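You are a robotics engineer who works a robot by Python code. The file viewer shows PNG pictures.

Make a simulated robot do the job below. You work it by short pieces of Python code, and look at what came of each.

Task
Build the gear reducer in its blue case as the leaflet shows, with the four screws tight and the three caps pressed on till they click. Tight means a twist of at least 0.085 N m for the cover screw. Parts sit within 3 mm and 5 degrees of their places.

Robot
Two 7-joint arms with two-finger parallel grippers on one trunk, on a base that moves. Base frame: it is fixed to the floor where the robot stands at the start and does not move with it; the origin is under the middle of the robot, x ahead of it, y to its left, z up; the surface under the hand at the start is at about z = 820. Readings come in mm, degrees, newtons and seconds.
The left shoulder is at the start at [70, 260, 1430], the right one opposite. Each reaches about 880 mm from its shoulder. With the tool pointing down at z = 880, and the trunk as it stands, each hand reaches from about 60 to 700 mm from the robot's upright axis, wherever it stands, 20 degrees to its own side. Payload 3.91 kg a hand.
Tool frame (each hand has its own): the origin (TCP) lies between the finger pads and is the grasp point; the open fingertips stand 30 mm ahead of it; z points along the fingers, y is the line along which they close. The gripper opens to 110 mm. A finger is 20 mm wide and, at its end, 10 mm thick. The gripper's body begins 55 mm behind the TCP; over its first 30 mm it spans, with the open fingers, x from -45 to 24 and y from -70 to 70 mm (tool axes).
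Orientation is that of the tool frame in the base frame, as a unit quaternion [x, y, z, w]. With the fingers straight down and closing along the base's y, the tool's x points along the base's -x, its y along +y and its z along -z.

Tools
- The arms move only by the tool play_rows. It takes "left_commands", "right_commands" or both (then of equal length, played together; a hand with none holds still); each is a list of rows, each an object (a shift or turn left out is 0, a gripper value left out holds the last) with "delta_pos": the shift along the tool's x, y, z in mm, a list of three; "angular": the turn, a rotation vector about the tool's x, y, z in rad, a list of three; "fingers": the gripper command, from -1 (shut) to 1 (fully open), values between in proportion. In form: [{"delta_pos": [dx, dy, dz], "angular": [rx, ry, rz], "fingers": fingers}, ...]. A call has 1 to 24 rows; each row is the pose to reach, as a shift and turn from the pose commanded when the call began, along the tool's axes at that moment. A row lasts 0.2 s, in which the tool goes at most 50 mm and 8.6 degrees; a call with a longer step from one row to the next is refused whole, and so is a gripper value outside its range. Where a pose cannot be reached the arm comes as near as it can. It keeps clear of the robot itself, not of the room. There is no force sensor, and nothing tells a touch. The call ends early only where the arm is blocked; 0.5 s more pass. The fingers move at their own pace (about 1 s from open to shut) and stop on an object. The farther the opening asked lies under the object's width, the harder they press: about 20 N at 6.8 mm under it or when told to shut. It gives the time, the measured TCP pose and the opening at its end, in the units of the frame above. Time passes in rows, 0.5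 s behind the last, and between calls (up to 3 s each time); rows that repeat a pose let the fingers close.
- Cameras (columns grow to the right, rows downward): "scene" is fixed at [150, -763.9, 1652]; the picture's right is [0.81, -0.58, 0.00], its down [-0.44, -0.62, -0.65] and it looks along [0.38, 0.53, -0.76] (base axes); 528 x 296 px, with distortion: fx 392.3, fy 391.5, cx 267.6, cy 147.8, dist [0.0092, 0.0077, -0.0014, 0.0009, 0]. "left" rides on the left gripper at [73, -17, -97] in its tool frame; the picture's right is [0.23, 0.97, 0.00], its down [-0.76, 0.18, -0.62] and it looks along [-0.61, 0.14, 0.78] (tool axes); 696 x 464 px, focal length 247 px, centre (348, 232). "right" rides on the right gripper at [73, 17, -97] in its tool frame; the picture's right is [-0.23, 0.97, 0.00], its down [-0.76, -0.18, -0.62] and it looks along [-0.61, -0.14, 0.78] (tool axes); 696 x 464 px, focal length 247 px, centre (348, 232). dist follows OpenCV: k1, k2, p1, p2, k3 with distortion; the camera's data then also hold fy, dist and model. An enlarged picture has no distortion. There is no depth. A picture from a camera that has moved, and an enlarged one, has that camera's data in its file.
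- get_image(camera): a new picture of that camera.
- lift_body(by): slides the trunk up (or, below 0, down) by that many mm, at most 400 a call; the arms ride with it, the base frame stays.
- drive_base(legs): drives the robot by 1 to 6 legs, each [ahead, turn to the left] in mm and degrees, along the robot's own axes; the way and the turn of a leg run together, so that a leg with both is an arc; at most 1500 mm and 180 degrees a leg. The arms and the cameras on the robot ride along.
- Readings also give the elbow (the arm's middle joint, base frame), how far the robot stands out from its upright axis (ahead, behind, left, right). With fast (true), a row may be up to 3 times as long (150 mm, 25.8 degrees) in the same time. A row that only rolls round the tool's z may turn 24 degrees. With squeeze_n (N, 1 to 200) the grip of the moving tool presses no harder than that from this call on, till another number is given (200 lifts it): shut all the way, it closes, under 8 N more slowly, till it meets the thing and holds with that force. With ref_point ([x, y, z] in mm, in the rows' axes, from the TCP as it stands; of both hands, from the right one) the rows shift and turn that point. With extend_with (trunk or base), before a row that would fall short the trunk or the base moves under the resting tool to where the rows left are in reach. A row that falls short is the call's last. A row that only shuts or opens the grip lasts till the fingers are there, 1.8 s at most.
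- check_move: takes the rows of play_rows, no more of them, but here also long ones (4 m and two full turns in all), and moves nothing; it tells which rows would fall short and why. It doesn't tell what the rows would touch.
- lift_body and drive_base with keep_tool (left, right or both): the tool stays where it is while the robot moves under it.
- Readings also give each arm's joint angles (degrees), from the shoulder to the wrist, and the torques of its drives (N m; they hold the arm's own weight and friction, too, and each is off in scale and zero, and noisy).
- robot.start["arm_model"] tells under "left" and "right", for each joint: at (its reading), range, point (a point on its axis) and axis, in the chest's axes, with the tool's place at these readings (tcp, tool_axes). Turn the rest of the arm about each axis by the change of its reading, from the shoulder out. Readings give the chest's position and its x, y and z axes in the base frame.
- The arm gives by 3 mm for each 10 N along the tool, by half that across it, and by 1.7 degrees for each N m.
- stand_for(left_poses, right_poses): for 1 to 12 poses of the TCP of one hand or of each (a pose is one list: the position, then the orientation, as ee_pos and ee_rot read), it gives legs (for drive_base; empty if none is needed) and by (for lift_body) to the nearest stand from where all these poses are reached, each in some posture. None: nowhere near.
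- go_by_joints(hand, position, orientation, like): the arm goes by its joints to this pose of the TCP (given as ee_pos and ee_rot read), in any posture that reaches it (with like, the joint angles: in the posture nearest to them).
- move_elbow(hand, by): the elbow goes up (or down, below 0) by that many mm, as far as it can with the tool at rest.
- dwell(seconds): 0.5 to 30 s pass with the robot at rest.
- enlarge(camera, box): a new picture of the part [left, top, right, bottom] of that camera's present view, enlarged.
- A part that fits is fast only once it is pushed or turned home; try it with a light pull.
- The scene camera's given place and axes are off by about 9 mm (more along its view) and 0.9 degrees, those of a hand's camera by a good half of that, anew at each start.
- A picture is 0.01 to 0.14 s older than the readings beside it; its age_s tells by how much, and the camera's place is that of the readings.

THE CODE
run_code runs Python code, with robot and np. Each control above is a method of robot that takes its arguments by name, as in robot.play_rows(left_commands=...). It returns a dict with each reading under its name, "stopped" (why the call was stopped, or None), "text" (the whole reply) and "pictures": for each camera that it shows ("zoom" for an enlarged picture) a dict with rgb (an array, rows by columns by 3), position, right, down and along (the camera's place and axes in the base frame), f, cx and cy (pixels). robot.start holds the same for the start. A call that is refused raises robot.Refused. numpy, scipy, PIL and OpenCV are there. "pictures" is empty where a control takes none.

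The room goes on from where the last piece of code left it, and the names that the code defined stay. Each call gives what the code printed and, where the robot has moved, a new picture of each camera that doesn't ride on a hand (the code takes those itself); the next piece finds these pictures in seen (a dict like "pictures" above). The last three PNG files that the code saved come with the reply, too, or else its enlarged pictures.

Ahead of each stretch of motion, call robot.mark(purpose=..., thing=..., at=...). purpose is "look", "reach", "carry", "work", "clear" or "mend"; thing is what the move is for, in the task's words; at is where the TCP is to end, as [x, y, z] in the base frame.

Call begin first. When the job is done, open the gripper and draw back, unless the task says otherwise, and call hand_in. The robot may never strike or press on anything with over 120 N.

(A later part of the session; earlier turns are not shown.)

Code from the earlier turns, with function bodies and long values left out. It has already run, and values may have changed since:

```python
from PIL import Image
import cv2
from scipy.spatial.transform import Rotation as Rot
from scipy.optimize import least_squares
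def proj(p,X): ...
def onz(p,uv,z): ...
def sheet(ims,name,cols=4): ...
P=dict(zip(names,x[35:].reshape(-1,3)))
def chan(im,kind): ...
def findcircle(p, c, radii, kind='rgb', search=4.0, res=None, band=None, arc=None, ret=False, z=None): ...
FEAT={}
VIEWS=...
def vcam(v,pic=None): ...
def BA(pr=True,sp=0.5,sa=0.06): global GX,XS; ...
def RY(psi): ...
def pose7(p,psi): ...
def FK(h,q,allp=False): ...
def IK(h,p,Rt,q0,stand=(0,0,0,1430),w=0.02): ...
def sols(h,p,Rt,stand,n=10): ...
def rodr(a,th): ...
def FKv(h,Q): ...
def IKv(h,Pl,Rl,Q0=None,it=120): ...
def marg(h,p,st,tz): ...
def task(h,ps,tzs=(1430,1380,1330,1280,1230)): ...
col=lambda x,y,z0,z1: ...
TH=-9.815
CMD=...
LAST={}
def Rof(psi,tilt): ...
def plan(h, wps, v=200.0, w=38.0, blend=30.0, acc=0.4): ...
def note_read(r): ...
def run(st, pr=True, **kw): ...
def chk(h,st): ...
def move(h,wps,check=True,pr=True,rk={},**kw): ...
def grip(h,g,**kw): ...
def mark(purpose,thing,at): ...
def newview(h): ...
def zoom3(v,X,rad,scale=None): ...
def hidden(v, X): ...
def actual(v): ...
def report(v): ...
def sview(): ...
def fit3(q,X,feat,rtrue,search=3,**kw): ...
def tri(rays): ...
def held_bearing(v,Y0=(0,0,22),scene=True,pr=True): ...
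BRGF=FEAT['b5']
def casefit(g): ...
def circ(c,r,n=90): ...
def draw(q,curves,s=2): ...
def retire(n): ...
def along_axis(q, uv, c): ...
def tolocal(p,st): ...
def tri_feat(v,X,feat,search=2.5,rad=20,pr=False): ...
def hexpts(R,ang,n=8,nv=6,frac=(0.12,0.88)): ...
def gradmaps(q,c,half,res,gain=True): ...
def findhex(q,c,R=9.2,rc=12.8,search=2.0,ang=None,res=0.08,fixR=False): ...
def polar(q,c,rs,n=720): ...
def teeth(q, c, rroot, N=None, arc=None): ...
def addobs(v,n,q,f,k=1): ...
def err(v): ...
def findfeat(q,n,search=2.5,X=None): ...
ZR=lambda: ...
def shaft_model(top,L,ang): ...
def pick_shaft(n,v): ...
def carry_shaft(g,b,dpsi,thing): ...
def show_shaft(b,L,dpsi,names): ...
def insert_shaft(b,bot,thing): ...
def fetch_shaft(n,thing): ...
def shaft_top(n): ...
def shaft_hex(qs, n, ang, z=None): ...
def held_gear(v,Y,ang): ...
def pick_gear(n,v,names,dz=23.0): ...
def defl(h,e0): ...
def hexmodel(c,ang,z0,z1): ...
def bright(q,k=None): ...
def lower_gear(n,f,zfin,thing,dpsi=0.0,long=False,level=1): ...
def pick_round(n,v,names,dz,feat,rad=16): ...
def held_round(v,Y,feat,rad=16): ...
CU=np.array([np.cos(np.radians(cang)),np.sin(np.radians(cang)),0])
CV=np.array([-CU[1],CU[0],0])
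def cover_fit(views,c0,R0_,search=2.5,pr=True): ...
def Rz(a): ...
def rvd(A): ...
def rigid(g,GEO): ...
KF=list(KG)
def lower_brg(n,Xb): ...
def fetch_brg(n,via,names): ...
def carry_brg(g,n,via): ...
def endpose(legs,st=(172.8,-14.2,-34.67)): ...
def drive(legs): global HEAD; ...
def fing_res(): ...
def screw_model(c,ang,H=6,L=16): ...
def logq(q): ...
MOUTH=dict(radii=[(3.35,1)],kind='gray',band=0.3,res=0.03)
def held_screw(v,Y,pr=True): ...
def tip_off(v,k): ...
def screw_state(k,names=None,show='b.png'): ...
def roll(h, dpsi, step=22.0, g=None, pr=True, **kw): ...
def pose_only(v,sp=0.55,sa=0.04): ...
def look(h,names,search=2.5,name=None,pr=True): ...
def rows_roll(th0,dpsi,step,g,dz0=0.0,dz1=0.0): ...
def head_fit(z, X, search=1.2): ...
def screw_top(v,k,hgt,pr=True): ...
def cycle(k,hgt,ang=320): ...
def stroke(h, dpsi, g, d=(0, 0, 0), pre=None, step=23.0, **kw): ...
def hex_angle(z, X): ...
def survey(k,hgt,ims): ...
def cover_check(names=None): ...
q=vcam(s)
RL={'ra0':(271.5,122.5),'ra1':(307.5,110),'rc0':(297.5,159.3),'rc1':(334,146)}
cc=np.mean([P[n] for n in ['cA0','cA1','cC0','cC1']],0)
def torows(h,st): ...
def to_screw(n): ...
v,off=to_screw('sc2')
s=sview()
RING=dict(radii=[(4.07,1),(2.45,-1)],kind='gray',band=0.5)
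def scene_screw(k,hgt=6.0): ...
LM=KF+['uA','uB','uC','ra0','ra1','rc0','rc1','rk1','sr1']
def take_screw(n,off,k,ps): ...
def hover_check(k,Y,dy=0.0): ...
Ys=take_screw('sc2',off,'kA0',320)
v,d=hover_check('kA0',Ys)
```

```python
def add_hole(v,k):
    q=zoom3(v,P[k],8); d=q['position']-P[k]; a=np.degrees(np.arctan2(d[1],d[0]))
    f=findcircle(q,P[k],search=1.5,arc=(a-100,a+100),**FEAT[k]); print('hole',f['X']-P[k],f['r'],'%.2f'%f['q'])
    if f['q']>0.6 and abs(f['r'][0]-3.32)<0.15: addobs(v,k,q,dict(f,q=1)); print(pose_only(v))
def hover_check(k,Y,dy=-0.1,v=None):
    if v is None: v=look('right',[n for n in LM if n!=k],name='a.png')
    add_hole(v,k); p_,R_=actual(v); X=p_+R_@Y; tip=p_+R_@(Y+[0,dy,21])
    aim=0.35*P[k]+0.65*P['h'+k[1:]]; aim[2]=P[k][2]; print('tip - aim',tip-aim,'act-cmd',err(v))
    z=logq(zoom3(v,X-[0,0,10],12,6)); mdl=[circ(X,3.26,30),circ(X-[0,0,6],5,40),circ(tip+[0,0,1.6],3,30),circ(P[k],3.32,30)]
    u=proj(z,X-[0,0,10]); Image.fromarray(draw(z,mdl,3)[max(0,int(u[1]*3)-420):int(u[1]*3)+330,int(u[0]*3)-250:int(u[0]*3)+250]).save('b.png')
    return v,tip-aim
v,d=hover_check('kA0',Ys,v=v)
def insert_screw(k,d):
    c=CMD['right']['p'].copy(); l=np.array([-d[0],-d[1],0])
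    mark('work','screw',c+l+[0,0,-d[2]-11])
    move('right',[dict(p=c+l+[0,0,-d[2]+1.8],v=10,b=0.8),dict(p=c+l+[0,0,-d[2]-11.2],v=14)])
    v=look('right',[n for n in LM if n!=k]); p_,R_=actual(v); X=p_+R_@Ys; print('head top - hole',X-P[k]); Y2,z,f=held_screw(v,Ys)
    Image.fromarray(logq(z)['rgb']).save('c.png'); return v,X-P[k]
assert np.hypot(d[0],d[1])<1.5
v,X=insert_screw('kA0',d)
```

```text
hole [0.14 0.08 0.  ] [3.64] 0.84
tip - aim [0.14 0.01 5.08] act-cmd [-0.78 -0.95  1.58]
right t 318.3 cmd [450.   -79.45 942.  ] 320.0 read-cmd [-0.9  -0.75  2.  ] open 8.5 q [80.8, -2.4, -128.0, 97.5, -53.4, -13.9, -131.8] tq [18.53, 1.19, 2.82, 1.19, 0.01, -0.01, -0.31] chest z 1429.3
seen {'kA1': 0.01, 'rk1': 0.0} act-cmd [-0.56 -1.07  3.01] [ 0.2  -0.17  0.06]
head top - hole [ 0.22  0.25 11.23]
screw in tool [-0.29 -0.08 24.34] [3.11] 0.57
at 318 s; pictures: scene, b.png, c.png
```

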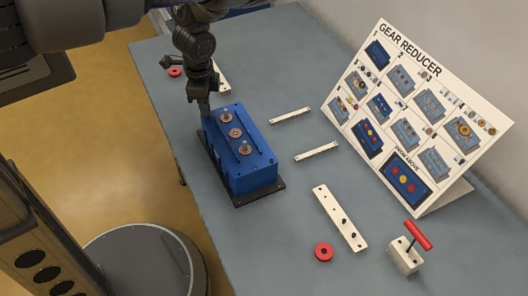

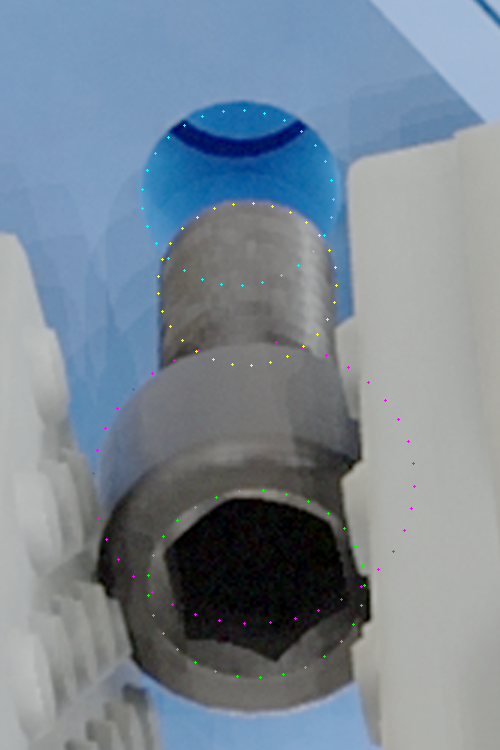

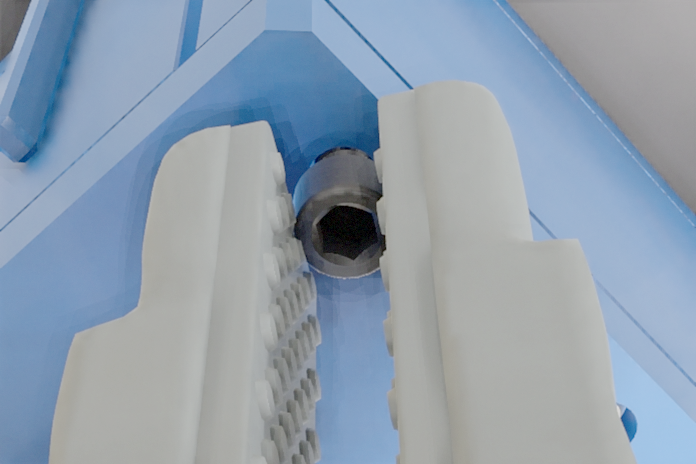

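```python
def survey(k,hgt,ims):
    v=look('right',[n for n in LM if n!=k],pr=False); h1,f,z=screw_top(v,k,hgt); ims.append(f['im'])
    p_,R_=actual(v); X=onz(z,f['uv'],P[k][2]+h1); hx=hex_angle(z,X); print('  seen',list(v['obs']),'head - tcp',X-p_,'hex %.1f (%.1f)'%hx)
    return v,h1,X-p_,hx[0]
def run_down(k,first,strokes=6):
    ims=[]; FEAT[k]=None; hgt=11.0; tot=0
    for i in range(strokes):
        a=first if i==0 else 320
        if i==0: roll('right',-a,step=18,pr=False)
        else:
            p_=actual(v)[0]; ax=np.r_[P['h'+k[1:]][:2],0]; o=(ax-p_)[:2]
            zt=max(hgt+25.0,31.9); dzp=P[k][2]+zt-p_[2]; dz=-min(a/360,zt-31.2)
            pre=[o[0]*0.6,o[1]*0.6,dzp*0.8] if max(np.hypot(*o),abs(dzp))>0.7 else None
            stroke('right',-a,0,d=[0,0,dz],pre=pre)
        tot+=a-(4 if i else 0); hgt=max(6,11.0-tot/360)
        if i<strokes-1:
            stroke('right',320,17,d=[0,0,0.8] if i==0 else (0,0,0))
        v,h1,off,hx=survey(k,hgt,ims); print('  expected %.2f'%hgt)
        if abs(h1-hgt)>1.2: sheet(ims,'b.png',6); raise RuntimeError('height')
    sheet(ims,'b.png',6); return v
v=run_down('kA0',300)
```

```text
t 326.4 psi 340 read-cmd [-0.9   0.15  0.7 ] open 17.5 q7 -152.0 tq7 -0.27
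kA0 head top 10.70 miss [-0.28 -0.48] s 1.06
  seen ['kC0', 'kCm', 'uB', 'rk1'] head - tcp [  0.41   0.62 -23.69] hex 19.5 (9.2)
  expected 10.17
 t 330.7 psi 20 read-cmd [-1.62 -2.31  1.37] open 8.5 q7 158.7 tq7 -0.25
 t 334.9 psi 340 read-cmd [-1.22 -1.91  1.37] open 16.5 q7 -150.8 tq7 -0.31
kA0 head top 9.73 miss [-0.3 -0.5] s 1.17
  seen ['kC0', 'kCm', 'uB', 'rk1'] head - tcp [ -0.92  -0.35 -24.33] hex 6.8 (11.4)
  expected 9.29
 t 338.9 psi 20 read-cmd [-0.72 -1.41  0.86] open 8.9 q7 158.9 tq7 -0.3
 t 342.9 psi 340 read-cmd [-1.02 -1.21  0.96] open 17.4 q7 -150.7 tq7 -0.23
kA0 head top 8.74 miss [-0.25 -0.42] s 1.16
  seen ['kC0', 'kCm', 'uB', 'rk1'] head - tcp [ -0.48  -0.4  -24.88] hex 52.4 (14.9)
  expected 8.41
 t 347.0 psi 20 read-cmd [-0.32 -2.21  0.75] open 8.8 q7 158.9 tq7 -0.15
 t 350.8 psi 340 read-cmd [ 0.08 -0.91 -0.75] open 16.7 q7 -152.2 tq7 -0.28
kA0 head top 8.21 miss [-0.26 -0.43] s 1.17
  seen ['kC0', 'kCm', 'uB', 'rk1'] head - tcp [ -0.59  -0.5  -23.94] hex 32.7 (8.8)
  expected 7.53
 t 355.0 psi 20 read-cmd [-0.02 -2.51  1.44] open 8.5 q7 159.5 tq7 -0.26
 t 358.8 psi 340 read-cmd [ 0.38 -0.41  0.44] open 16.4 q7 -151.8 tq7 -0.32
kA0 head top 7.11 miss [-0.23 -0.38] s 1.25
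  seen ['kC0', 'kCm', 'uB', 'rk1'] head - tcp [ -0.6   -0.85 -24.28] hex 10.6 (9.7)
  expected 6.66
 t 362.9 psi 20 read-cmd [-0.02 -1.41  1.14] open 8.9 q7 158.0 tq7 -0.26
kA0 head top 5.67 miss [-0.    0.03] s 0.94
  seen ['uA', 'uB', 'uC', 'rc1', 'rk1'] head - tcp [ -0.5   -0.15 -25.62] hex 5.6 (6.8)
  expected 6.00
at 363 s; pictures: scene
```

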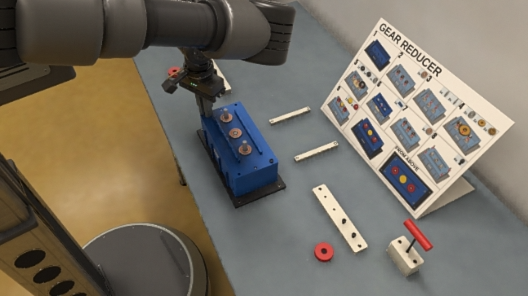

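```python
v,off=to_screw('sc3'); print(off)
o=cover_check(['kAm','kA1','kC0','kCm'])
s=sview()
for n in 'ABC':
    X=P['u'+n]; f=findfeat(zoom3(s,X,18,6),'u'+n,2); print(n,f['X']-X,f['q'])
ims=[scene_screw('kC1'),scene_screw('kA0')]; sheet(ims,'c.png')
Ys=take_screw('sc3',off,'kA1',325)
v,d=hover_check('kA1',Ys)
```

```text
right t 368.3 cmd [ 561.8  -502.12  878.72] 170.2 read-cmd [-2.9  -3.98  0.98] open 19.4 q [70.9, 42.0, -124.2, 65.6, -41.3, 4.1, -50.3] tq [20.25, 4.88, 2.81, -0.29, 0.2, -0.05, -0.26] chest z 1432.2
seen {'sr1': 0.04, 'sr2': 0.01, 'rc0': 0.04} act-cmd [-2.19 -2.06  0.56] [ 0.02 -0.04 -0.1 ]
sc3 [-0.03 -0.03  0.  ] 0.9916666666666667
[  1.16   0.33 -33.86]
kAm [0.01 0.02] from the case [ 0.07 -0.35]
kC0 [-0.03 -0.01] from the case [ 0.15 -0.41]
kCm [-0.03 -0.01] from the case [ 0.14 -0.4 ]
A [ 0.02 -0.12  0.  ] 0.7833333333333333
B [0.03 0.03 0.  ] 1.0
C [ 0.05 -0.12  0.  ] 0.7958333333333333
kC1 scene: head top 4.14 [ 0. -0.] 0.59
kA0 scene: head top 4.56 [-0.33  0.14] 0.57
right t 370.0 cmd [ 562.96 -501.49  869.66] 170.2 read-cmd [-0.76 -1.01  0.94] open 8.1 q [69.8, 41.0, -124.1, 63.5, -40.6, 4.8, -50.6] tq [20.49, 5.82, 2.18, -0.3, 0.02, 0.0, -0.21] chest z 1432.2
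screw in tool [-0.95 -0.18 25.87] [3.27] 0.78
right t 375.8 cmd [532.91 -93.77 959.81] 325.0 read-cmd [ 0.29 -0.73  1.39] open 7.7 q [84.4, -0.8, -129.1, 85.1, -50.7, -2.5, -148.1] tq [22.24, 0.26, 3.84, 0.12, 0.1, 0.11, -0.22] chest z 1431.0
seen {'kC0': 0.06, 'uA': 0.06, 'uB': 0.18, 'rc0': 0.06, 'rk1': 0.02} act-cmd [-0.29 -2.28  1.37] [ 0.06 -0.13 -0.09]
hole [-0.2  -0.43  0.  ] [3.38] 0.90
{'kC0': 0.07097451003524469, 'uA': 0.1443714203189267, 'uB': 0.29633250209094564, 'rc0': 0.012785901469208515, 'rk1': 0.030168945325681793, 'kA1': 0.30030927071192043}
tip - aim [ 1.15 -1.49  4.8 ] act-cmd [-0.19 -2.09  1.3 ]
at 376 s; pictures: scene, c.png, a.png, b.png
```

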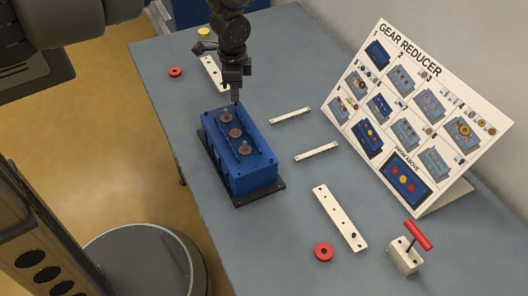

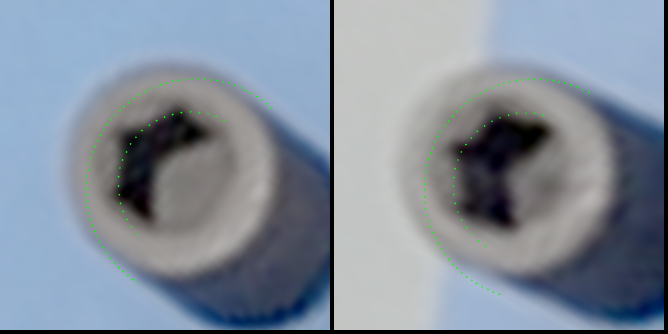

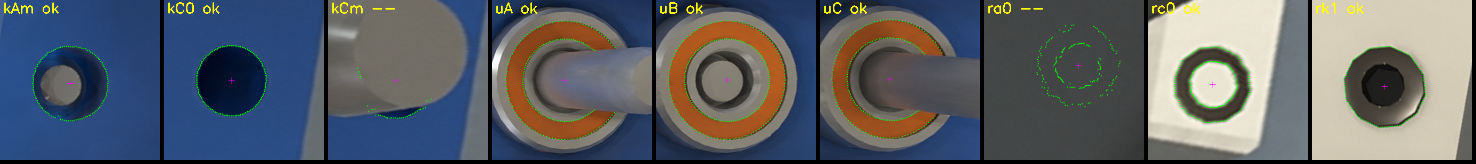

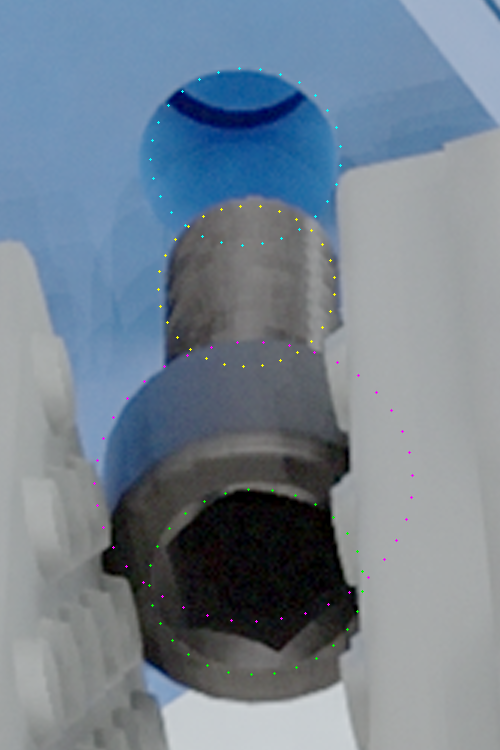

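```python
keep={n:v['obs'].pop(n) for n in ['uA','uB','uC'] if n in v['obs']}
for n in ['kAm']:
    q=zoom3(v,P[n],8); f=findfeat(q,n); addobs(v,n,q,f)
print(pose_only(v)); s=sview()
for n in 'ABC':
    X=P['u'+n]; T,_=tri_feat(v,X,BRGF,pr=True); print(n,T-P['kb'+n]); 
    if np.linalg.norm(T-X)<1.5: P['u'+n]=T
Ys=Ys+[0.15,0.2,0]
v,d=hover_check('kA1',Ys,dy=0.1,v=v)
```

```text
{'kC0': 0.023737624871085838, 'rc0': 0.08373818721719085, 'rk1': 0.004231649559826372, 'kA1': 0.055940527642605306, 'kAm': 0.04564174604311471}
tri [ 484.31 -125.22  914.27] miss 0.01 q 0.78 0.79 [12.83  9.03] [12.77  9.09]
A [-0.14  0.43  4.84]
tri [ 473.86 -184.49  914.21] miss 0.03 q 0.98 1.00 [12.75  9.1 ] [12.79  9.1 ]
B [-0.35  0.29  4.78]
tri [ 463.74 -243.35  914.29] miss 0.01 q 0.70 0.79 [12.72  9.11] [12.84  9.1 ]
C [-0.24  0.54  4.86]
hole [ 0.02 -0.02  0.  ] [3.45] 0.92
{'kC0': 0.015856135783392764, 'rc0': 0.08529631732293959, 'rk1': 0.020983018710021097, 'kA1': 0.0016206243496696836, 'kAm': 0.023095222407834078}
tip - aim [ 1.41 -0.81  4.61] act-cmd [-0.02 -1.77  1.11]
at 376 s; pictures: b.png
```

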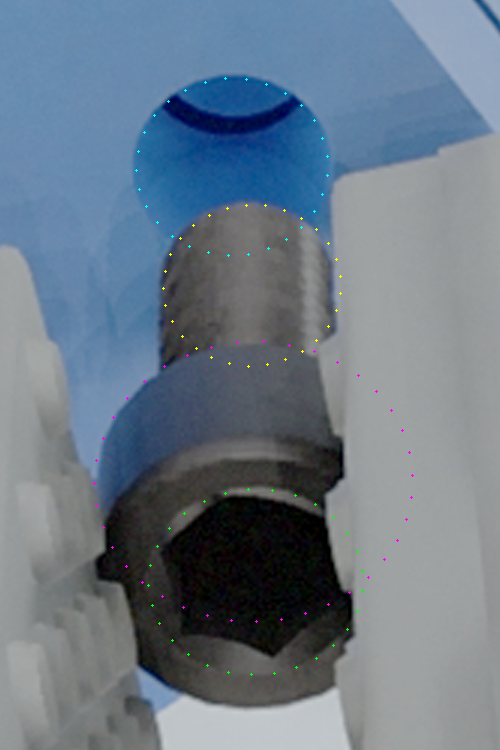

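```python
v,X=insert_screw('kA1',d-[0.1,0.05,0])
```

```text
right t 377.7 cmd [531.59 -92.91 944.  ] 325.0 read-cmd [-0.19 -0.99  2.7 ] open 7.7 q [82.7, -1.3, -129.8, 83.3, -49.8, -3.0, -148.9] tq [20.28, 0.69, 2.64, 0.32, -0.17, 0.11, -0.36] chest z 1431.1
seen {'kAm': 0.06, 'kC0': 0.03, 'uA': 0.02, 'uB': 0.01, 'uC': 0.04, 'rc0': 0.18, 'rk1': 0.01} act-cmd [-0.12 -1.5   2.9 ] [ 0.08 -0.12 -0.14]
head top - hole [-0.12  0.56 11.58]
screw in tool [-1.62 -0.6  25.87] [3.4] 0.54
at 378 s; pictures: scene, c.png
```

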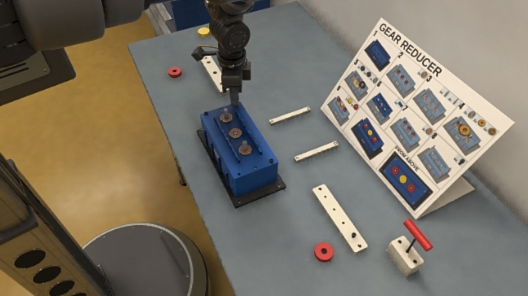

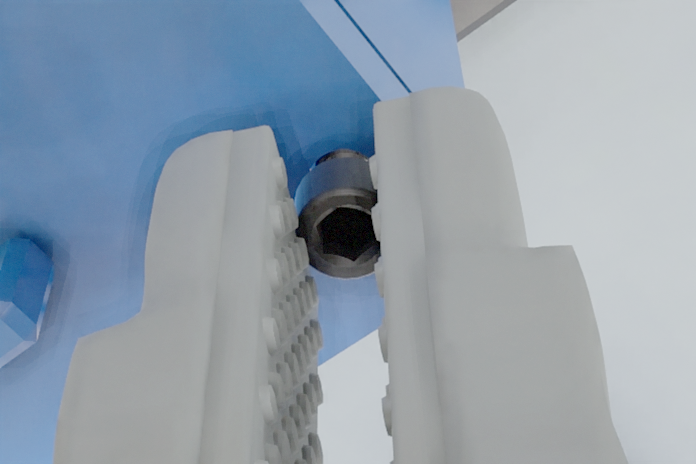

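```python
def roll_about(h,dpsi,r,step=18.0,dz=0.0,pr=False,**kw):
    r=np.array([r[0],r[1],0.]); n=int(np.ceil(abs(dpsi)/step))+(1 if abs(dpsi)>step else 0); w_=np.ones(n)
    if n>2: w_[0]=w_[-1]=0.5
    u=np.cumsum(w_)/w_.sum(); R0_=Rof(CMD[h]['psi'],CMD[h]['tilt'])
    rows=[dict(delta_pos=[float(x) for x in r-Rz(-dpsi*a)@r+[0,0,dz*a]],angular=[0,0,float(np.radians(-dpsi*a))],fingers=float(CMD[h]['g']/55-1)) for a in u]
    rr=robot.play_rows(**{h+'_commands':rows},**kw); note_read(rr); CMD[h]['psi']+=dpsi; CMD[h]['p']=CMD[h]['p']+R0_@np.array(rows[-1]['delta_pos'])
    if rr['stopped']: print('STOPPED',rr['text']); raise RuntimeError('stopped')
    if pr: print(' t',rr['time_s'],'psi %.0f'%CMD[h]['psi'],'read-cmd',np.array(rr[h+'_ee_pos'])-CMD[h]['p'],'open',rr[h+'_opening'],'q7',rr[h+'_joint angles'][6],'tq7',rr[h+'_joint torques'][6])
def run_down(k,first,strokes=6):
    ims=[]; FEAT[k]=None; hgt=11.0; tot=0
    for i in range(strokes):
        a=first if i==0 else 320
        if i==0: roll_about('right',-a,Ys,pr=True)
        else:
            p_=actual(v)[0]; ax=np.r_[P['h'+k[1:]][:2],0]; o=(ax-p_)[:2]
            zt=max(hgt+25.0,31.9); dzp=P[k][2]+zt-p_[2]; dz=-min(a/360,zt-31.2)
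            pre=[o[0]*0.6,o[1]*0.6,dzp*0.8] if max(np.hypot(*o),abs(dzp))>0.9 else None
            stroke('right',-a,0,d=[0,0,dz],pre=pre)
        tot+=a-(4 if i else 0); hgt=max(6,11.0-tot/360)
        if i<strokes-1:
            stroke('right',320,17,d=Rof(CMD['right']['psi'],np.zeros(3))@[Ys[0],Ys[1],0]+[0,0,25.8-Ys[2]] if i==0 else (0,0,0))
        v,h1,off,hx=survey(k,hgt,ims); print('  expected %.2f'%hgt)
        if abs(h1-hgt)>1.2: sheet(ims,'b.png',6); raise RuntimeError('height')
    sheet(ims,'b.png',6); return v
v=run_down('kA1',315)
```

```text
t 382.1 psi 10 read-cmd [-0.18 -2.59  1.1 ] open 7.7 q7 151.2 tq7 -0.25
 t 386.2 psi 330 read-cmd [ 0.04 -1.15  0.57] open 16.9 q7 -154.1 tq7 -0.27
kA1 head top 9.68 miss [-0.08 -0.09] s 0.90
  seen ['kAm', 'kC0', 'uA', 'uB', 'uC', 'rc0', 'rk1'] head - tcp [  0.2   -0.34 -25.68] hex 9.6 (9.4)
  expected 10.12
 t 390.3 psi 10 read-cmd [ 0.04 -0.95  1.56] open 8.9 q7 149.8 tq7 -0.33
 t 394.6 psi 330 read-cmd [-0.16 -2.45  0.16] open 16.7 q7 -155.3 tq7 -0.23
kA1 head top 8.78 miss [0.02 0.02] s 0.93
  seen ['kAm', 'kC0', 'uA', 'uB', 'rc0', 'rk1'] head - tcp [  0.68  -0.05 -25.55] hex 56.7 (12.8)
  expected 9.25
 t 398.8 psi 10 read-cmd [-1.06 -1.25  0.95] open 8.9 q7 150.8 tq7 -0.2
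 t 402.7 psi 330 read-cmd [-1.36 -1.25 -0.15] open 17.1 q7 -154.1 tq7 -0.31
kA1 head top 7.97 miss [-0.1  -0.12] s 0.89
  seen ['kAm', 'kC0', 'uA', 'uB', 'rc0', 'rk1'] head - tcp [  0.27   0.57 -25.84] hex 45.2 (15.0)
  expected 8.37
 t 406.8 psi 10 read-cmd [-0.96 -1.15  0.93] open 8.7 q7 149.7 tq7 -0.33
 t 410.8 psi 330 read-cmd [-0.86 -0.65  0.63] open 17.0 q7 -155.3 tq7 -0.22
kA1 head top 7.02 miss [0.01 0.01] s 0.94
  seen ['kAm', 'kC0', 'uA', 'uB', 'rc0', 'rk1'] head - tcp [  0.32  -0.45 -25.59] hex 23.4 (8.5)
  expected 7.49
 t 414.7 psi 10 read-cmd [ 0.04 -0.45  0.72] open 8.2 q7 150.0 tq7 -0.26
 t 418.8 psi 330 read-cmd [-0.26 -0.45  0.22] open 17.2 q7 -154.1 tq7 -0.21
kA1 head top 6.57 miss [0.02 0.02] s 0.94
  seen ['kAm', 'kC0', 'uA', 'uB', 'rc0', 'rk1'] head - tcp [  0.56   0.06 -24.88] hex 1.2 (9.9)
  expected 6.61
 t 422.9 psi 10 read-cmd [-0.26 -0.45  1.82] open 8.0 q7 149.4 tq7 -0.15
kA1 head top 5.65 miss [0.01 0.19] s 0.81
  seen ['kAm', 'uA', 'uB', 'rc0', 'rc1', 'rk1', 'sr1'] head - tcp [  0.47   0.06 -26.7 ] hex 7.7 (6.2)
  expected 6.00
at 423 s; pictures: scene
```

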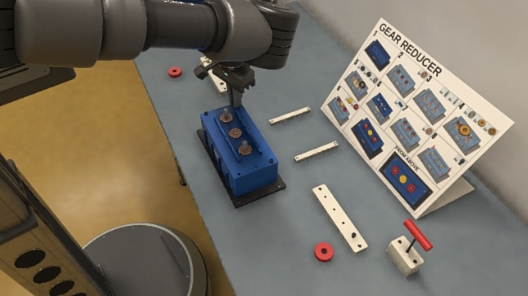

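```python
v,off=to_screw('sc4'); print(off)
vK=v
Ys=take_screw('sc4',off-[0,0,0.4],'kC0',310)
v,d=hover_check('kC0',Ys)
```

```text
right t 428.9 cmd [ 554.96 -541.53  878.71] 170.2 read-cmd [-1.56 -3.07 -0.01] open 20.1 q [70.1, 44.4, -124.2, 61.6, -40.6, 7.7, -55.0] tq [20.53, 6.95, 2.5, -0.54, 0.1, -0.06, -0.27] chest z 1432.4
seen {'sr1': 0.03, 'sr2': 0.02, 'rc0': 0.05} act-cmd [-1.39 -2.37  1.17] [ 0.08  0.22 -0.19]
sc4 [-0. -0.  0.] 0.9916666666666667
[  0.39   0.67 -34.47]
right t 430.3 cmd [ 555.35 -540.56  868.64] 170.2 read-cmd [-1.55 -1.54 -0.14] open 8.4 q [68.5, 43.3, -124.1, 59.4, -39.7, 8.2, -55.1] tq [19.95, 6.69, 2.27, -0.35, 0.01, -0.02, -0.23] chest z 1432.8
screw in tool [ 0.48 -0.07 23.99] [3.25] 0.89
right t 435.1 cmd [ 413.31 -292.28  957.91] 310.0 read-cmd [-0.41 -3.12 -0.61] open 8.4 q [76.8, 35.0, -123.1, 118.3, -57.4, -27.7, -141.9] tq [18.24, 2.63, 2.99, 2.38, 0.07, -0.11, -0.29] chest z 1433.1
seen {'kCm': 0.05, 'uB': 0.01, 'uC': 0.06, 'ra0': 0.04, 'rc0': 0.06, 'sr1': 0.06} act-cmd [-0.48 -2.09  0.74] [-0.05  0.11 -0.03]
hole [-0.07  0.12  0.  ] [3.38] 0.85
{'kCm': 0.006631801878621909, 'uB': 0.02086634522011484, 'uC': 0.06501065845001147, 'ra0': 0.020622058334662515, 'rc0': 0.0606967380664036, 'sr1': 0.07558630737048097, 'kC0': 0.0785690997601179}
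tip - aim [-0.28 -0.55  4.29] act-cmd [-0.46 -2.11  0.79]
at 435 s; pictures: scene, a.png, b.png
```

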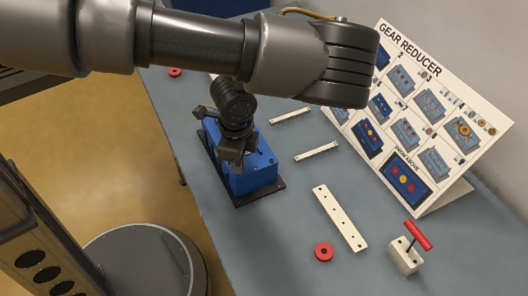

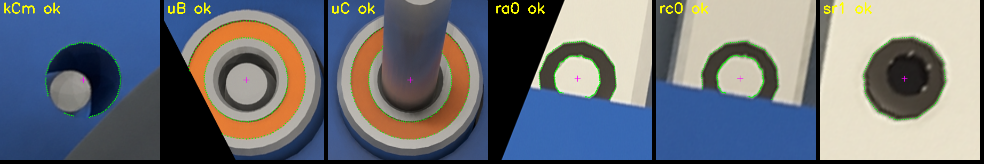

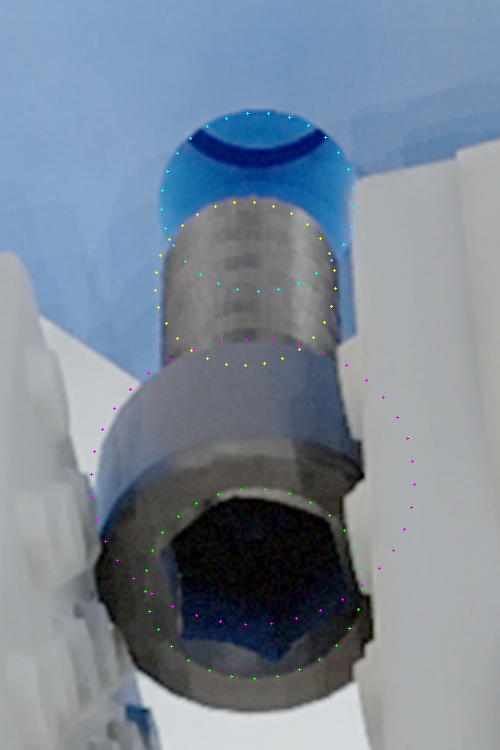

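```python
v,X=insert_screw('kC0',d)
assert 10.3<X[2]<11.9
v=run_down('kC0',312)
print(LAST['right_joint angles'])
```

```text
right t 436.7 cmd [ 413.59 -291.72  942.42] 310.0 read-cmd [-0.59 -3.28  1.68] open 8.4 q [75.0, 34.7, -123.2, 115.9, -56.0, -28.2, -143.9] tq [16.07, 2.25, 2.92, 1.78, 0.18, -0.18, -0.3] chest z 1433.1
seen {'kCm': 0.04, 'uB': 0.01, 'uC': 0.05} act-cmd [-0.42 -2.1   2.25] [-0.09  0.19 -0.1 ]
head top - hole [ 0.02  0.34 11.26]
screw in tool [-0.5   0.03 23.98] [3.3] 0.42
 t 441.0 psi -2 read-cmd [-0.01 -2.25  1.48] open 8.4 q7 164.3 tq7 -0.26
 t 445.1 psi 318 read-cmd [ 0.38 -1.9   0.56] open 17.5 q7 -151.7 tq7 -0.23
kC0 head top 9.70 miss [0.2  0.15] s 1.00
  seen ['uB', 'uC', 'ra1'] head - tcp [ -0.15  -0.35 -25.39] hex 58.8 (11.8)
  expected 10.13
 t 449.0 psi -2 read-cmd [ 0.38 -2.3   1.15] open 8.6 q7 164.4 tq7 -0.26
 t 453.2 psi 318 read-cmd [-1.22 -1.6   0.95] open 16.6 q7 -151.5 tq7 -0.23
kC0 head top 9.11 miss [0.17 0.13] s 1.05
  seen ['uB', 'uC', 'ra1'] head - tcp [  0.29   0.08 -25.27] hex 46.8 (8.0)
  expected 9.26
 t 457.3 psi -2 read-cmd [-0.62 -0.9   0.54] open 9.0 q7 164.2 tq7 -0.29
 t 461.2 psi 318 read-cmd [-0.62 -1.5   0.14] open 16.6 q7 -151.6 tq7 -0.25
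kC0 head top 8.24 miss [0.17 0.13] s 1.07
  seen ['uB', 'uC', 'ra1'] head - tcp [  0.54  -0.01 -25.42] hex 24.6 (11.5)
  expected 8.38
 t 465.1 psi -2 read-cmd [-1.22 -1.4   1.13] open 8.6 q7 163.9 tq7 -0.29
 t 469.0 psi 318 read-cmd [-0.72 -0.9   0.83] open 16.5 q7 -152.0 tq7 -0.19
kC0 head top 7.35 miss [0.17 0.13] s 1.15
  seen ['uB', 'uC', 'ra1'] head - tcp [ -0.24  -0.31 -25.23] hex 6.5 (12.8)
  expected 7.50
 t 473.1 psi -2 read-cmd [-1.02 -1.   -0.18] open 8.9 q7 164.0 tq7 -0.19
 t 477.1 psi 318 read-cmd [-1.52 -3.1   1.32] open 16.8 q7 -151.8 tq7 -0.33
kC0 head top 6.72 miss [0.16 0.13] s 1.20
  seen ['uB', 'uC', 'ra1'] head - tcp [  0.63   0.75 -25.65] hex 49.3 (8.4)
  expected 6.62
 t 481.3 psi -2 read-cmd [-0.82 -1.8   1.22] open 7.7 q7 163.6 tq7 -0.21
kC0 head top 5.36 miss [0.05 0.19] s 0.73
  seen ['kCm', 'uB', 'uC'] head - tcp [  0.16  -0.21 -27.  ] hex 59.6 (8.8)
  expected 6.00
[58.7, 39.6, -97.4, 114.3, -74.0, -33.0, 163.6]
at 481 s; pictures: scene, c.png
```

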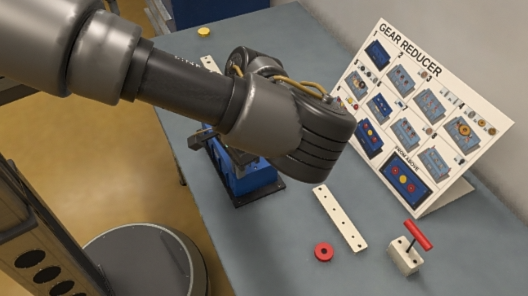

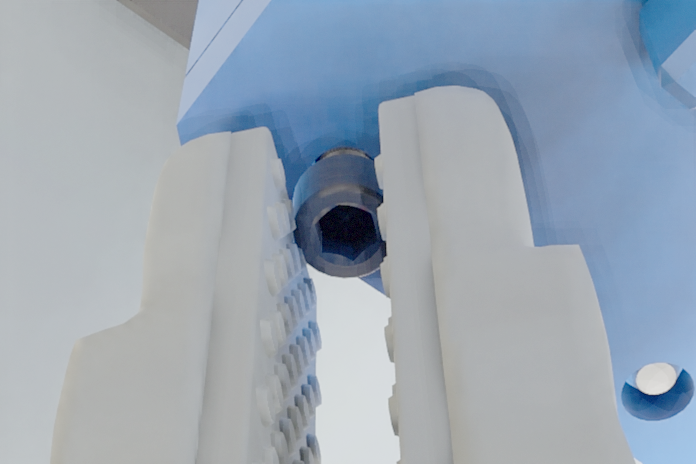

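```python
R0a=vcam(VIEWS[1]); S0a=vcam(VIEWS[0])
kc=(P['kh1']+P['kh2'])/2; kv=P['kh1']-P['kh2']; kv/=np.linalg.norm(kv); ku=np.array([kv[1],-kv[0],0]); print(kc,np.degrees(np.arctan2(kv[1],kv[0])))
def cyl(c,ax,r,L):
    e1=np.cross(ax,[0,0,1.]); e1/=np.linalg.norm(e1); e2=np.cross(ax,e1); t=np.linspace(0,2*np.pi,48)[:,None]
    return [c+s*L/2*ax+r*(np.cos(t)*e1+np.sin(t)*e2) for s in (-1,1)]
# fit the handle's outline in both views
def redmask(q): f=q['rgb'].astype(int); return (f[...,0]>1.9*f[...,1])&(f[...,0]>1.9*f[...,2])&(f[...,0]>60)
def outline(q,c):
    u=proj(q,c); m=redmask(q).astype(np.uint8); m=cv2.morphologyEx(m,cv2.MORPH_CLOSE,np.ones((7,7))); cs,_=cv2.findContours(m,cv2.RETR_EXTERNAL,cv2.CHAIN_APPROX_NONE)
    cs=[k for k in cs if len(k)>100]; k=min(cs,key=lambda k:np.linalg.norm(k[:,0].mean(0)-u)); return cv2.convexHull(k)[:,0].astype(float)
dirs=np.c_[np.cos(np.linspace(0,2*np.pi,72,endpoint=False)),np.sin(np.linspace(0,2*np.pi,72,endpoint=False))]
c0=np.r_[kc[:2],939.]; OL=[(q,(outline(q,c0)@dirs.T).max(0)+0.5) for q in (S0a,R0a)]
def rs(x):
    ax=np.array([np.cos(x[3]),np.sin(x[3]),x[6]]); pts=np.vstack(cyl(x[:3],ax/np.linalg.norm(ax),x[4],x[5]))
    return np.concatenate([(proj(q,pts)@dirs.T).max(0)-s for q,s in OL])
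so=least_squares(rs,np.r_[c0,np.radians(80.2),9,72,0],loss='soft_l1'); x=so.x; print(x[:3],x[:3]-kc,np.degrees(x[3]),x[4:],np.abs(so.fun).mean())
KH=x[:3].copy()
```

```text
[ 607.59 -643.96  864.64] 80.16895112138918
[ 609.87 -642.94  936.77] [ 2.28  1.02 72.13] 80.03515658461045 [ 8.49 67.76 -0.02] 0.2262250841059527
at 481 s; pictures: none, as the robot has not moved
```

```python
c=CMD['right']['p'].copy()
mark('clear','screw',c+[0,0,35]); grip('right',20,pr=False)
KH=np.r_[kc[:2],939.]; g=KH+[1.2,2.0,-16]
mark('reach','hex key',g)
move('right',[dict(p=[c[0],c[1],975],psi=8,b=18),dict(p=[g[0]-25,g[1]+45,1000],psi=90+TH,g=32,b=40),dict(p=g+[0,0,65],b=10,v=110),dict(p=g+[0,0,35],v=80)],w=41)
v=look('right',['sr1','sr2','kh1','kh2','rc0','rc1'],name='a.png')
z=zoom3(v,np.r_[kc[:2],880],40); sheet([z['rgb'],v['pic']['rgb']],'b.png')
```

```text
right t 485.7 cmd [ 608.79 -641.96  958.  ] 80.2 read-cmd [-2.09 -1.94  0.5 ] open 32.2 q [72.0, 39.6, -119.5, 28.1, -55.0, 26.9, 10.6] tq [21.52, 5.1, 1.16, -1.44, 0.13, 0.02, -0.19] chest z 1431.6
seen {'sr2': 0.1, 'kh2': 0.05} act-cmd [-2.06 -1.52  1.28] [ 0.04 -0.08 -0.03]
at 486 s; pictures: scene, a.png, b.png
```

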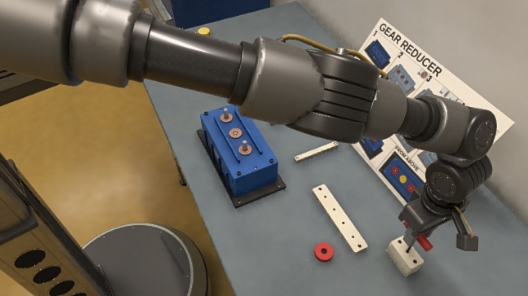

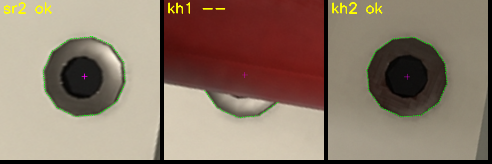

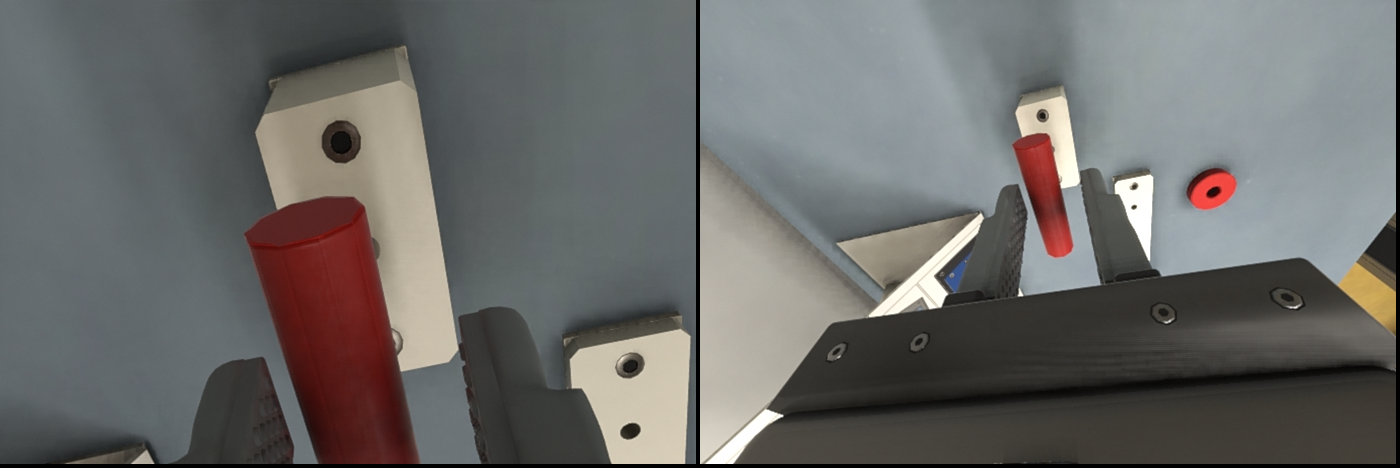

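```python
zk=zoom3(v,KH,36,2.2); OL.append((zk,(outline(zk,KH)@dirs.T).max(0)+0.5))
def rs(x):
    ax=np.array([np.cos(x[3]),np.sin(x[3]),x[6]]); pts=np.vstack(cyl(x[:3],ax/np.linalg.norm(ax),x[4],x[5]))
    return np.concatenate([(proj(q,pts)@dirs.T).max(0)-s for q,s in OL])
so=least_squares(rs,np.r_[c0,np.radians(80.2),9,72,0],loss='soft_l1'); x=so.x; print(x[:3],x[:3]-kc,np.degrees(x[3]),x[4:],np.abs(so.fun).mean())
KH=x[:3].copy(); ax=np.array([np.cos(x[3]),np.sin(x[3]),x[6]])
Image.fromarray(draw(zk,cyl(KH,ax,x[4],x[5]),1.5)).save('a.png')
for dz in (-8,-16,-22):
    g=KH+[0,0,dz]-err(v); print(dz,chk('right',plan('right',[dict(p=g)],v=60)))
    Q,e,mg=IKv('right',np.array([tolocal(KH+[0,0,dz],(56.5,-42,-0.2))-[0,0,1431]]),np.array([RY(80.4)]),Q0=[LAST['right_joint angles']]); print(Q,e)
```

```text
[ 609.94 -643.    936.72] [ 2.34  0.97 72.08] 80.22434968563155 [ 8.56 67.81 -0.01] 0.3483137056348353
-8 every row is in reach
[[  67.25   33.35 -132.11   17.78  -44.82   39.81   18.91]] [0.14]
-16 every row is in reach
[[  66.1    32.56 -135.7    16.74  -40.74   42.37   22.97]] [0.2]
-22 every row is in reach
[[  65.16   32.01 -138.42   15.89  -37.39   44.2    26.33]] [0.27]
at 486 s; pictures: scene, a.png
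```

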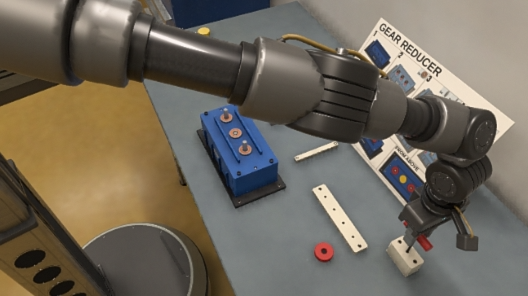

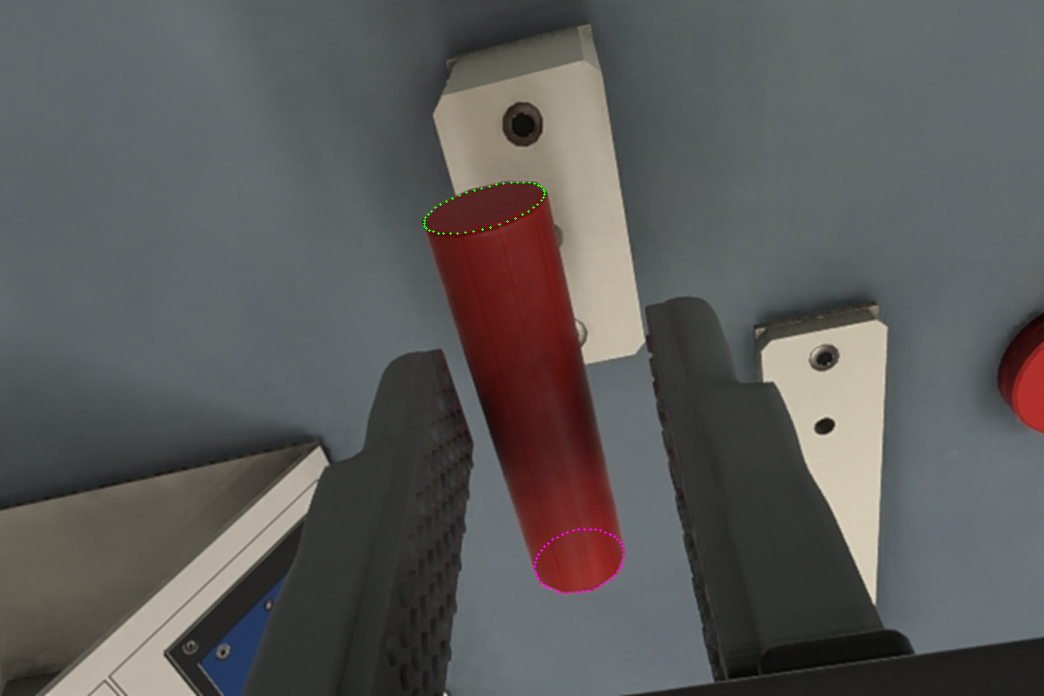

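```python
import inspect
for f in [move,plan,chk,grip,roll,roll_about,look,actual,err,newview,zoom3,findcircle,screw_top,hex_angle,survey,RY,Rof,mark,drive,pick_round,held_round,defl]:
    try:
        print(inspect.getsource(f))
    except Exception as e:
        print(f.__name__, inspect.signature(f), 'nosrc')
print(CMD)
```

```text
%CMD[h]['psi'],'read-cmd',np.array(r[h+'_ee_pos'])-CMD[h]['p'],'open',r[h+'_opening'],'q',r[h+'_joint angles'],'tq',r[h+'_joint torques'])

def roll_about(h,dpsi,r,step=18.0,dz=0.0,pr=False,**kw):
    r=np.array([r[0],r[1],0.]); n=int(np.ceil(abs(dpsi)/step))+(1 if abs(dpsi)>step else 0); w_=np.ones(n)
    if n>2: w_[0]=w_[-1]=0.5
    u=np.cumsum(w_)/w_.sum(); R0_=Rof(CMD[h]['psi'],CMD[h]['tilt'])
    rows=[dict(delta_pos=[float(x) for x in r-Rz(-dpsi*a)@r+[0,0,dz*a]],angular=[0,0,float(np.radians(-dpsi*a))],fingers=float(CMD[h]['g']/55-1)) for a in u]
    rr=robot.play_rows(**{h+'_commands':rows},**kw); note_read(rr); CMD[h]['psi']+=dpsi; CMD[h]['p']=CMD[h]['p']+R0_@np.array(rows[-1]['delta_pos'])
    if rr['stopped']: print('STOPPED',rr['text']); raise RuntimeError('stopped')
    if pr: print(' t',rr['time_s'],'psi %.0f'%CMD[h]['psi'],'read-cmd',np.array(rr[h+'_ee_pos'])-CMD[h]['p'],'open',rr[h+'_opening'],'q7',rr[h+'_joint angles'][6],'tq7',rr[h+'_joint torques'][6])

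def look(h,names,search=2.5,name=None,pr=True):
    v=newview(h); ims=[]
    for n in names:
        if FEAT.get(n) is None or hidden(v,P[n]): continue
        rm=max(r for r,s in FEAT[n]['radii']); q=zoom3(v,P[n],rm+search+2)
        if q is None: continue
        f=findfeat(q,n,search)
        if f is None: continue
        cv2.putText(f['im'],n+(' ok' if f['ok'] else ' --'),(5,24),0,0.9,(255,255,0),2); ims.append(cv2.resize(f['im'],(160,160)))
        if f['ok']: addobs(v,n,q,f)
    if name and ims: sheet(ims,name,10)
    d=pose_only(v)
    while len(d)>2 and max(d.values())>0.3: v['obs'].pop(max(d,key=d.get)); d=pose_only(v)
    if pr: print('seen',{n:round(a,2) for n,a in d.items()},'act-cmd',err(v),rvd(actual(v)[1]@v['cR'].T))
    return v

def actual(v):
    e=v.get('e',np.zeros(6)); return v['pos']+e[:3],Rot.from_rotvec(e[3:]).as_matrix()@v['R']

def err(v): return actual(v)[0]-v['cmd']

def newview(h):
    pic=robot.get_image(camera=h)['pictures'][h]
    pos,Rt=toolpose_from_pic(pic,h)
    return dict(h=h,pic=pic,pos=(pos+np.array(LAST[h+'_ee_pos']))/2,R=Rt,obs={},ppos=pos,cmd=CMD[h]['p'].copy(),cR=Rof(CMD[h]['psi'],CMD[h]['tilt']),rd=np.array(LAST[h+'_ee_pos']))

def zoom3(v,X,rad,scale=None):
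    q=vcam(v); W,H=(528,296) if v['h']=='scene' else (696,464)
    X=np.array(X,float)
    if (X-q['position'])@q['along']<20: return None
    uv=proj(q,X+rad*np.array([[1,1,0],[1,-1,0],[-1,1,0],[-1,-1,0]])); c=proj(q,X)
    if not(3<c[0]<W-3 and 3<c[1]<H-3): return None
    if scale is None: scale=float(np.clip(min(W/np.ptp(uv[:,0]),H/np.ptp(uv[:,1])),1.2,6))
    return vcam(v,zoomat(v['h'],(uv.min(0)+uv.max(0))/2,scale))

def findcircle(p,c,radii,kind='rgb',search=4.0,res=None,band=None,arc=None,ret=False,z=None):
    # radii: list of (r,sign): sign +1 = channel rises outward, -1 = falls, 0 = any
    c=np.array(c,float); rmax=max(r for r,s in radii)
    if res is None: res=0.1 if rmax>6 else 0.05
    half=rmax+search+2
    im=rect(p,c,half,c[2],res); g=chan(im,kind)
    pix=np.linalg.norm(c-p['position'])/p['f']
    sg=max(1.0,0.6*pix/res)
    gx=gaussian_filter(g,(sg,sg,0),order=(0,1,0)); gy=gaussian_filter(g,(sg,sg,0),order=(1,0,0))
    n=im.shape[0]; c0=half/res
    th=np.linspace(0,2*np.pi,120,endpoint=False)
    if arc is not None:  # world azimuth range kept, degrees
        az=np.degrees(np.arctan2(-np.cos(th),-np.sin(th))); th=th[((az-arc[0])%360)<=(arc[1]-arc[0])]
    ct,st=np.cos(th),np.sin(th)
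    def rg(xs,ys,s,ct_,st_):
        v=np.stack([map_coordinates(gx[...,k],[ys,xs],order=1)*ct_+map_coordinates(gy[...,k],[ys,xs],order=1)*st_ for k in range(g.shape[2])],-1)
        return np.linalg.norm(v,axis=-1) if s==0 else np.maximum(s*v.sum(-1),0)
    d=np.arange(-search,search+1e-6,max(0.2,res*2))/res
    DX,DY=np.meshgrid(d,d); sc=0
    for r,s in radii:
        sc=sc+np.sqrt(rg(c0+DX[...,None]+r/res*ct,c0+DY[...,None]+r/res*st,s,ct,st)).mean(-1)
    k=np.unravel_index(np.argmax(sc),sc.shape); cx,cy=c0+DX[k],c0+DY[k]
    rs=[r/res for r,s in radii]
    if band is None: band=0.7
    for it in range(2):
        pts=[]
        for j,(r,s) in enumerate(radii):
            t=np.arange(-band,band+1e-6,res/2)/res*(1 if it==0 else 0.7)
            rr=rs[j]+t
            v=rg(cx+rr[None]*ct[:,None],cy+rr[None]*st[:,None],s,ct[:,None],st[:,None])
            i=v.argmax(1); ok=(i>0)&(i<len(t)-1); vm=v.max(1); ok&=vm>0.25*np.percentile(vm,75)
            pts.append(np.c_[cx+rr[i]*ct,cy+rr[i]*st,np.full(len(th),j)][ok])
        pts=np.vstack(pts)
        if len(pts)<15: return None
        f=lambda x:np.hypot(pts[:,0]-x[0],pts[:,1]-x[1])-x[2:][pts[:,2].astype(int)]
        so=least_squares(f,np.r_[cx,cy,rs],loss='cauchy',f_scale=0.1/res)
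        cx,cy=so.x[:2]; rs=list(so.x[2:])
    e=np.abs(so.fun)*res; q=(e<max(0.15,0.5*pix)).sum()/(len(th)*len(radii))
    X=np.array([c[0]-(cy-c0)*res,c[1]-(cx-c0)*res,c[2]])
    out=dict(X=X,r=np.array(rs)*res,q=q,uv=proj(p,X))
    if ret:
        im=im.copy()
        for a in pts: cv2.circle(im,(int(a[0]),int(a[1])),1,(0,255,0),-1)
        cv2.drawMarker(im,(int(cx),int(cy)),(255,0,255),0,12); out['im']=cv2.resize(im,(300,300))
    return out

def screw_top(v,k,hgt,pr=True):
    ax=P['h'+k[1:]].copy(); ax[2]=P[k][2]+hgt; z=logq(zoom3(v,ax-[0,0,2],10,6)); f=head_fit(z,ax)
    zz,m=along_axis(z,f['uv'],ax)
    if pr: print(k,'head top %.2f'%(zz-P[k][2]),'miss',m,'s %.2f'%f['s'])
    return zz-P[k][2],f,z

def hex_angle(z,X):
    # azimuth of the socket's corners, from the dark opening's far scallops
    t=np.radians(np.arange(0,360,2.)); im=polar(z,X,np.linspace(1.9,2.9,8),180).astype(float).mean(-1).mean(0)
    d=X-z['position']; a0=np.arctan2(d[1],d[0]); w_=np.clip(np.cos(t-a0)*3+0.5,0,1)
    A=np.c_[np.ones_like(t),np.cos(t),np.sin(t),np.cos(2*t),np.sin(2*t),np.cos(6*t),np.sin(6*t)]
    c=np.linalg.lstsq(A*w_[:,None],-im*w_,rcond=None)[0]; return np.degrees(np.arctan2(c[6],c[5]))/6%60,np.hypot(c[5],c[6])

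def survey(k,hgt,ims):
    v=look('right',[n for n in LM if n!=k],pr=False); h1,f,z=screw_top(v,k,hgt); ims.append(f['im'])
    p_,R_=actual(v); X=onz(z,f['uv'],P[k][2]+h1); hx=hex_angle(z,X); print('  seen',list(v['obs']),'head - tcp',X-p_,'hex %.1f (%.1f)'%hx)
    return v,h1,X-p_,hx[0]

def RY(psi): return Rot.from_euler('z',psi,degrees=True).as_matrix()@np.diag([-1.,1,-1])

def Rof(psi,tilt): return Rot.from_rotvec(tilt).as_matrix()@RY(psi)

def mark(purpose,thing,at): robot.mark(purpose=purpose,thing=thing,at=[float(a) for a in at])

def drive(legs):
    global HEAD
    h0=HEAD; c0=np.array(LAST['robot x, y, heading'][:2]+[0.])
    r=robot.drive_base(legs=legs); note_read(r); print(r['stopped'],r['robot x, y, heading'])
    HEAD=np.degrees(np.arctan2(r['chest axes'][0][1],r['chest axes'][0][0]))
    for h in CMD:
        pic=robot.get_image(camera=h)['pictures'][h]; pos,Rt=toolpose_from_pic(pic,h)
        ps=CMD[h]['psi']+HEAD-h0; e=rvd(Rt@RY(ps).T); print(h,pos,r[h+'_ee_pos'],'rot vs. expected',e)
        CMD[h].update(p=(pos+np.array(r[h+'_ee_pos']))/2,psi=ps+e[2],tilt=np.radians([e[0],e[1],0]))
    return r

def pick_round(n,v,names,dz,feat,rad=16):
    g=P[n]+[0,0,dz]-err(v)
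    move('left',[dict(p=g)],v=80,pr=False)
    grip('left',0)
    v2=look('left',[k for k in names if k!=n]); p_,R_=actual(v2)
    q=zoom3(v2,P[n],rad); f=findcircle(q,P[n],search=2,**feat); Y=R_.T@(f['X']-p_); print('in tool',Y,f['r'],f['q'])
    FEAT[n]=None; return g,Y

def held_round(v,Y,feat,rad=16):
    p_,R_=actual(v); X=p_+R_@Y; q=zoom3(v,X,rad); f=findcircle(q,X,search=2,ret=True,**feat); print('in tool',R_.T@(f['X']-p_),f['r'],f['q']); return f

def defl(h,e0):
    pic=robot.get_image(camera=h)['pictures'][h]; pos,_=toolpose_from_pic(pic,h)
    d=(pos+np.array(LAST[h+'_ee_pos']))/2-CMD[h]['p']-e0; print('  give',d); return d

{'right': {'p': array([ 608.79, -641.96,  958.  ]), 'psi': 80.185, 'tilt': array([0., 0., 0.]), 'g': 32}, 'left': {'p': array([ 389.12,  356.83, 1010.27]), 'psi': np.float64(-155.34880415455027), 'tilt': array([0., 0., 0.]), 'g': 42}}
at 486 s; pictures: none, as the robot has not moved
```

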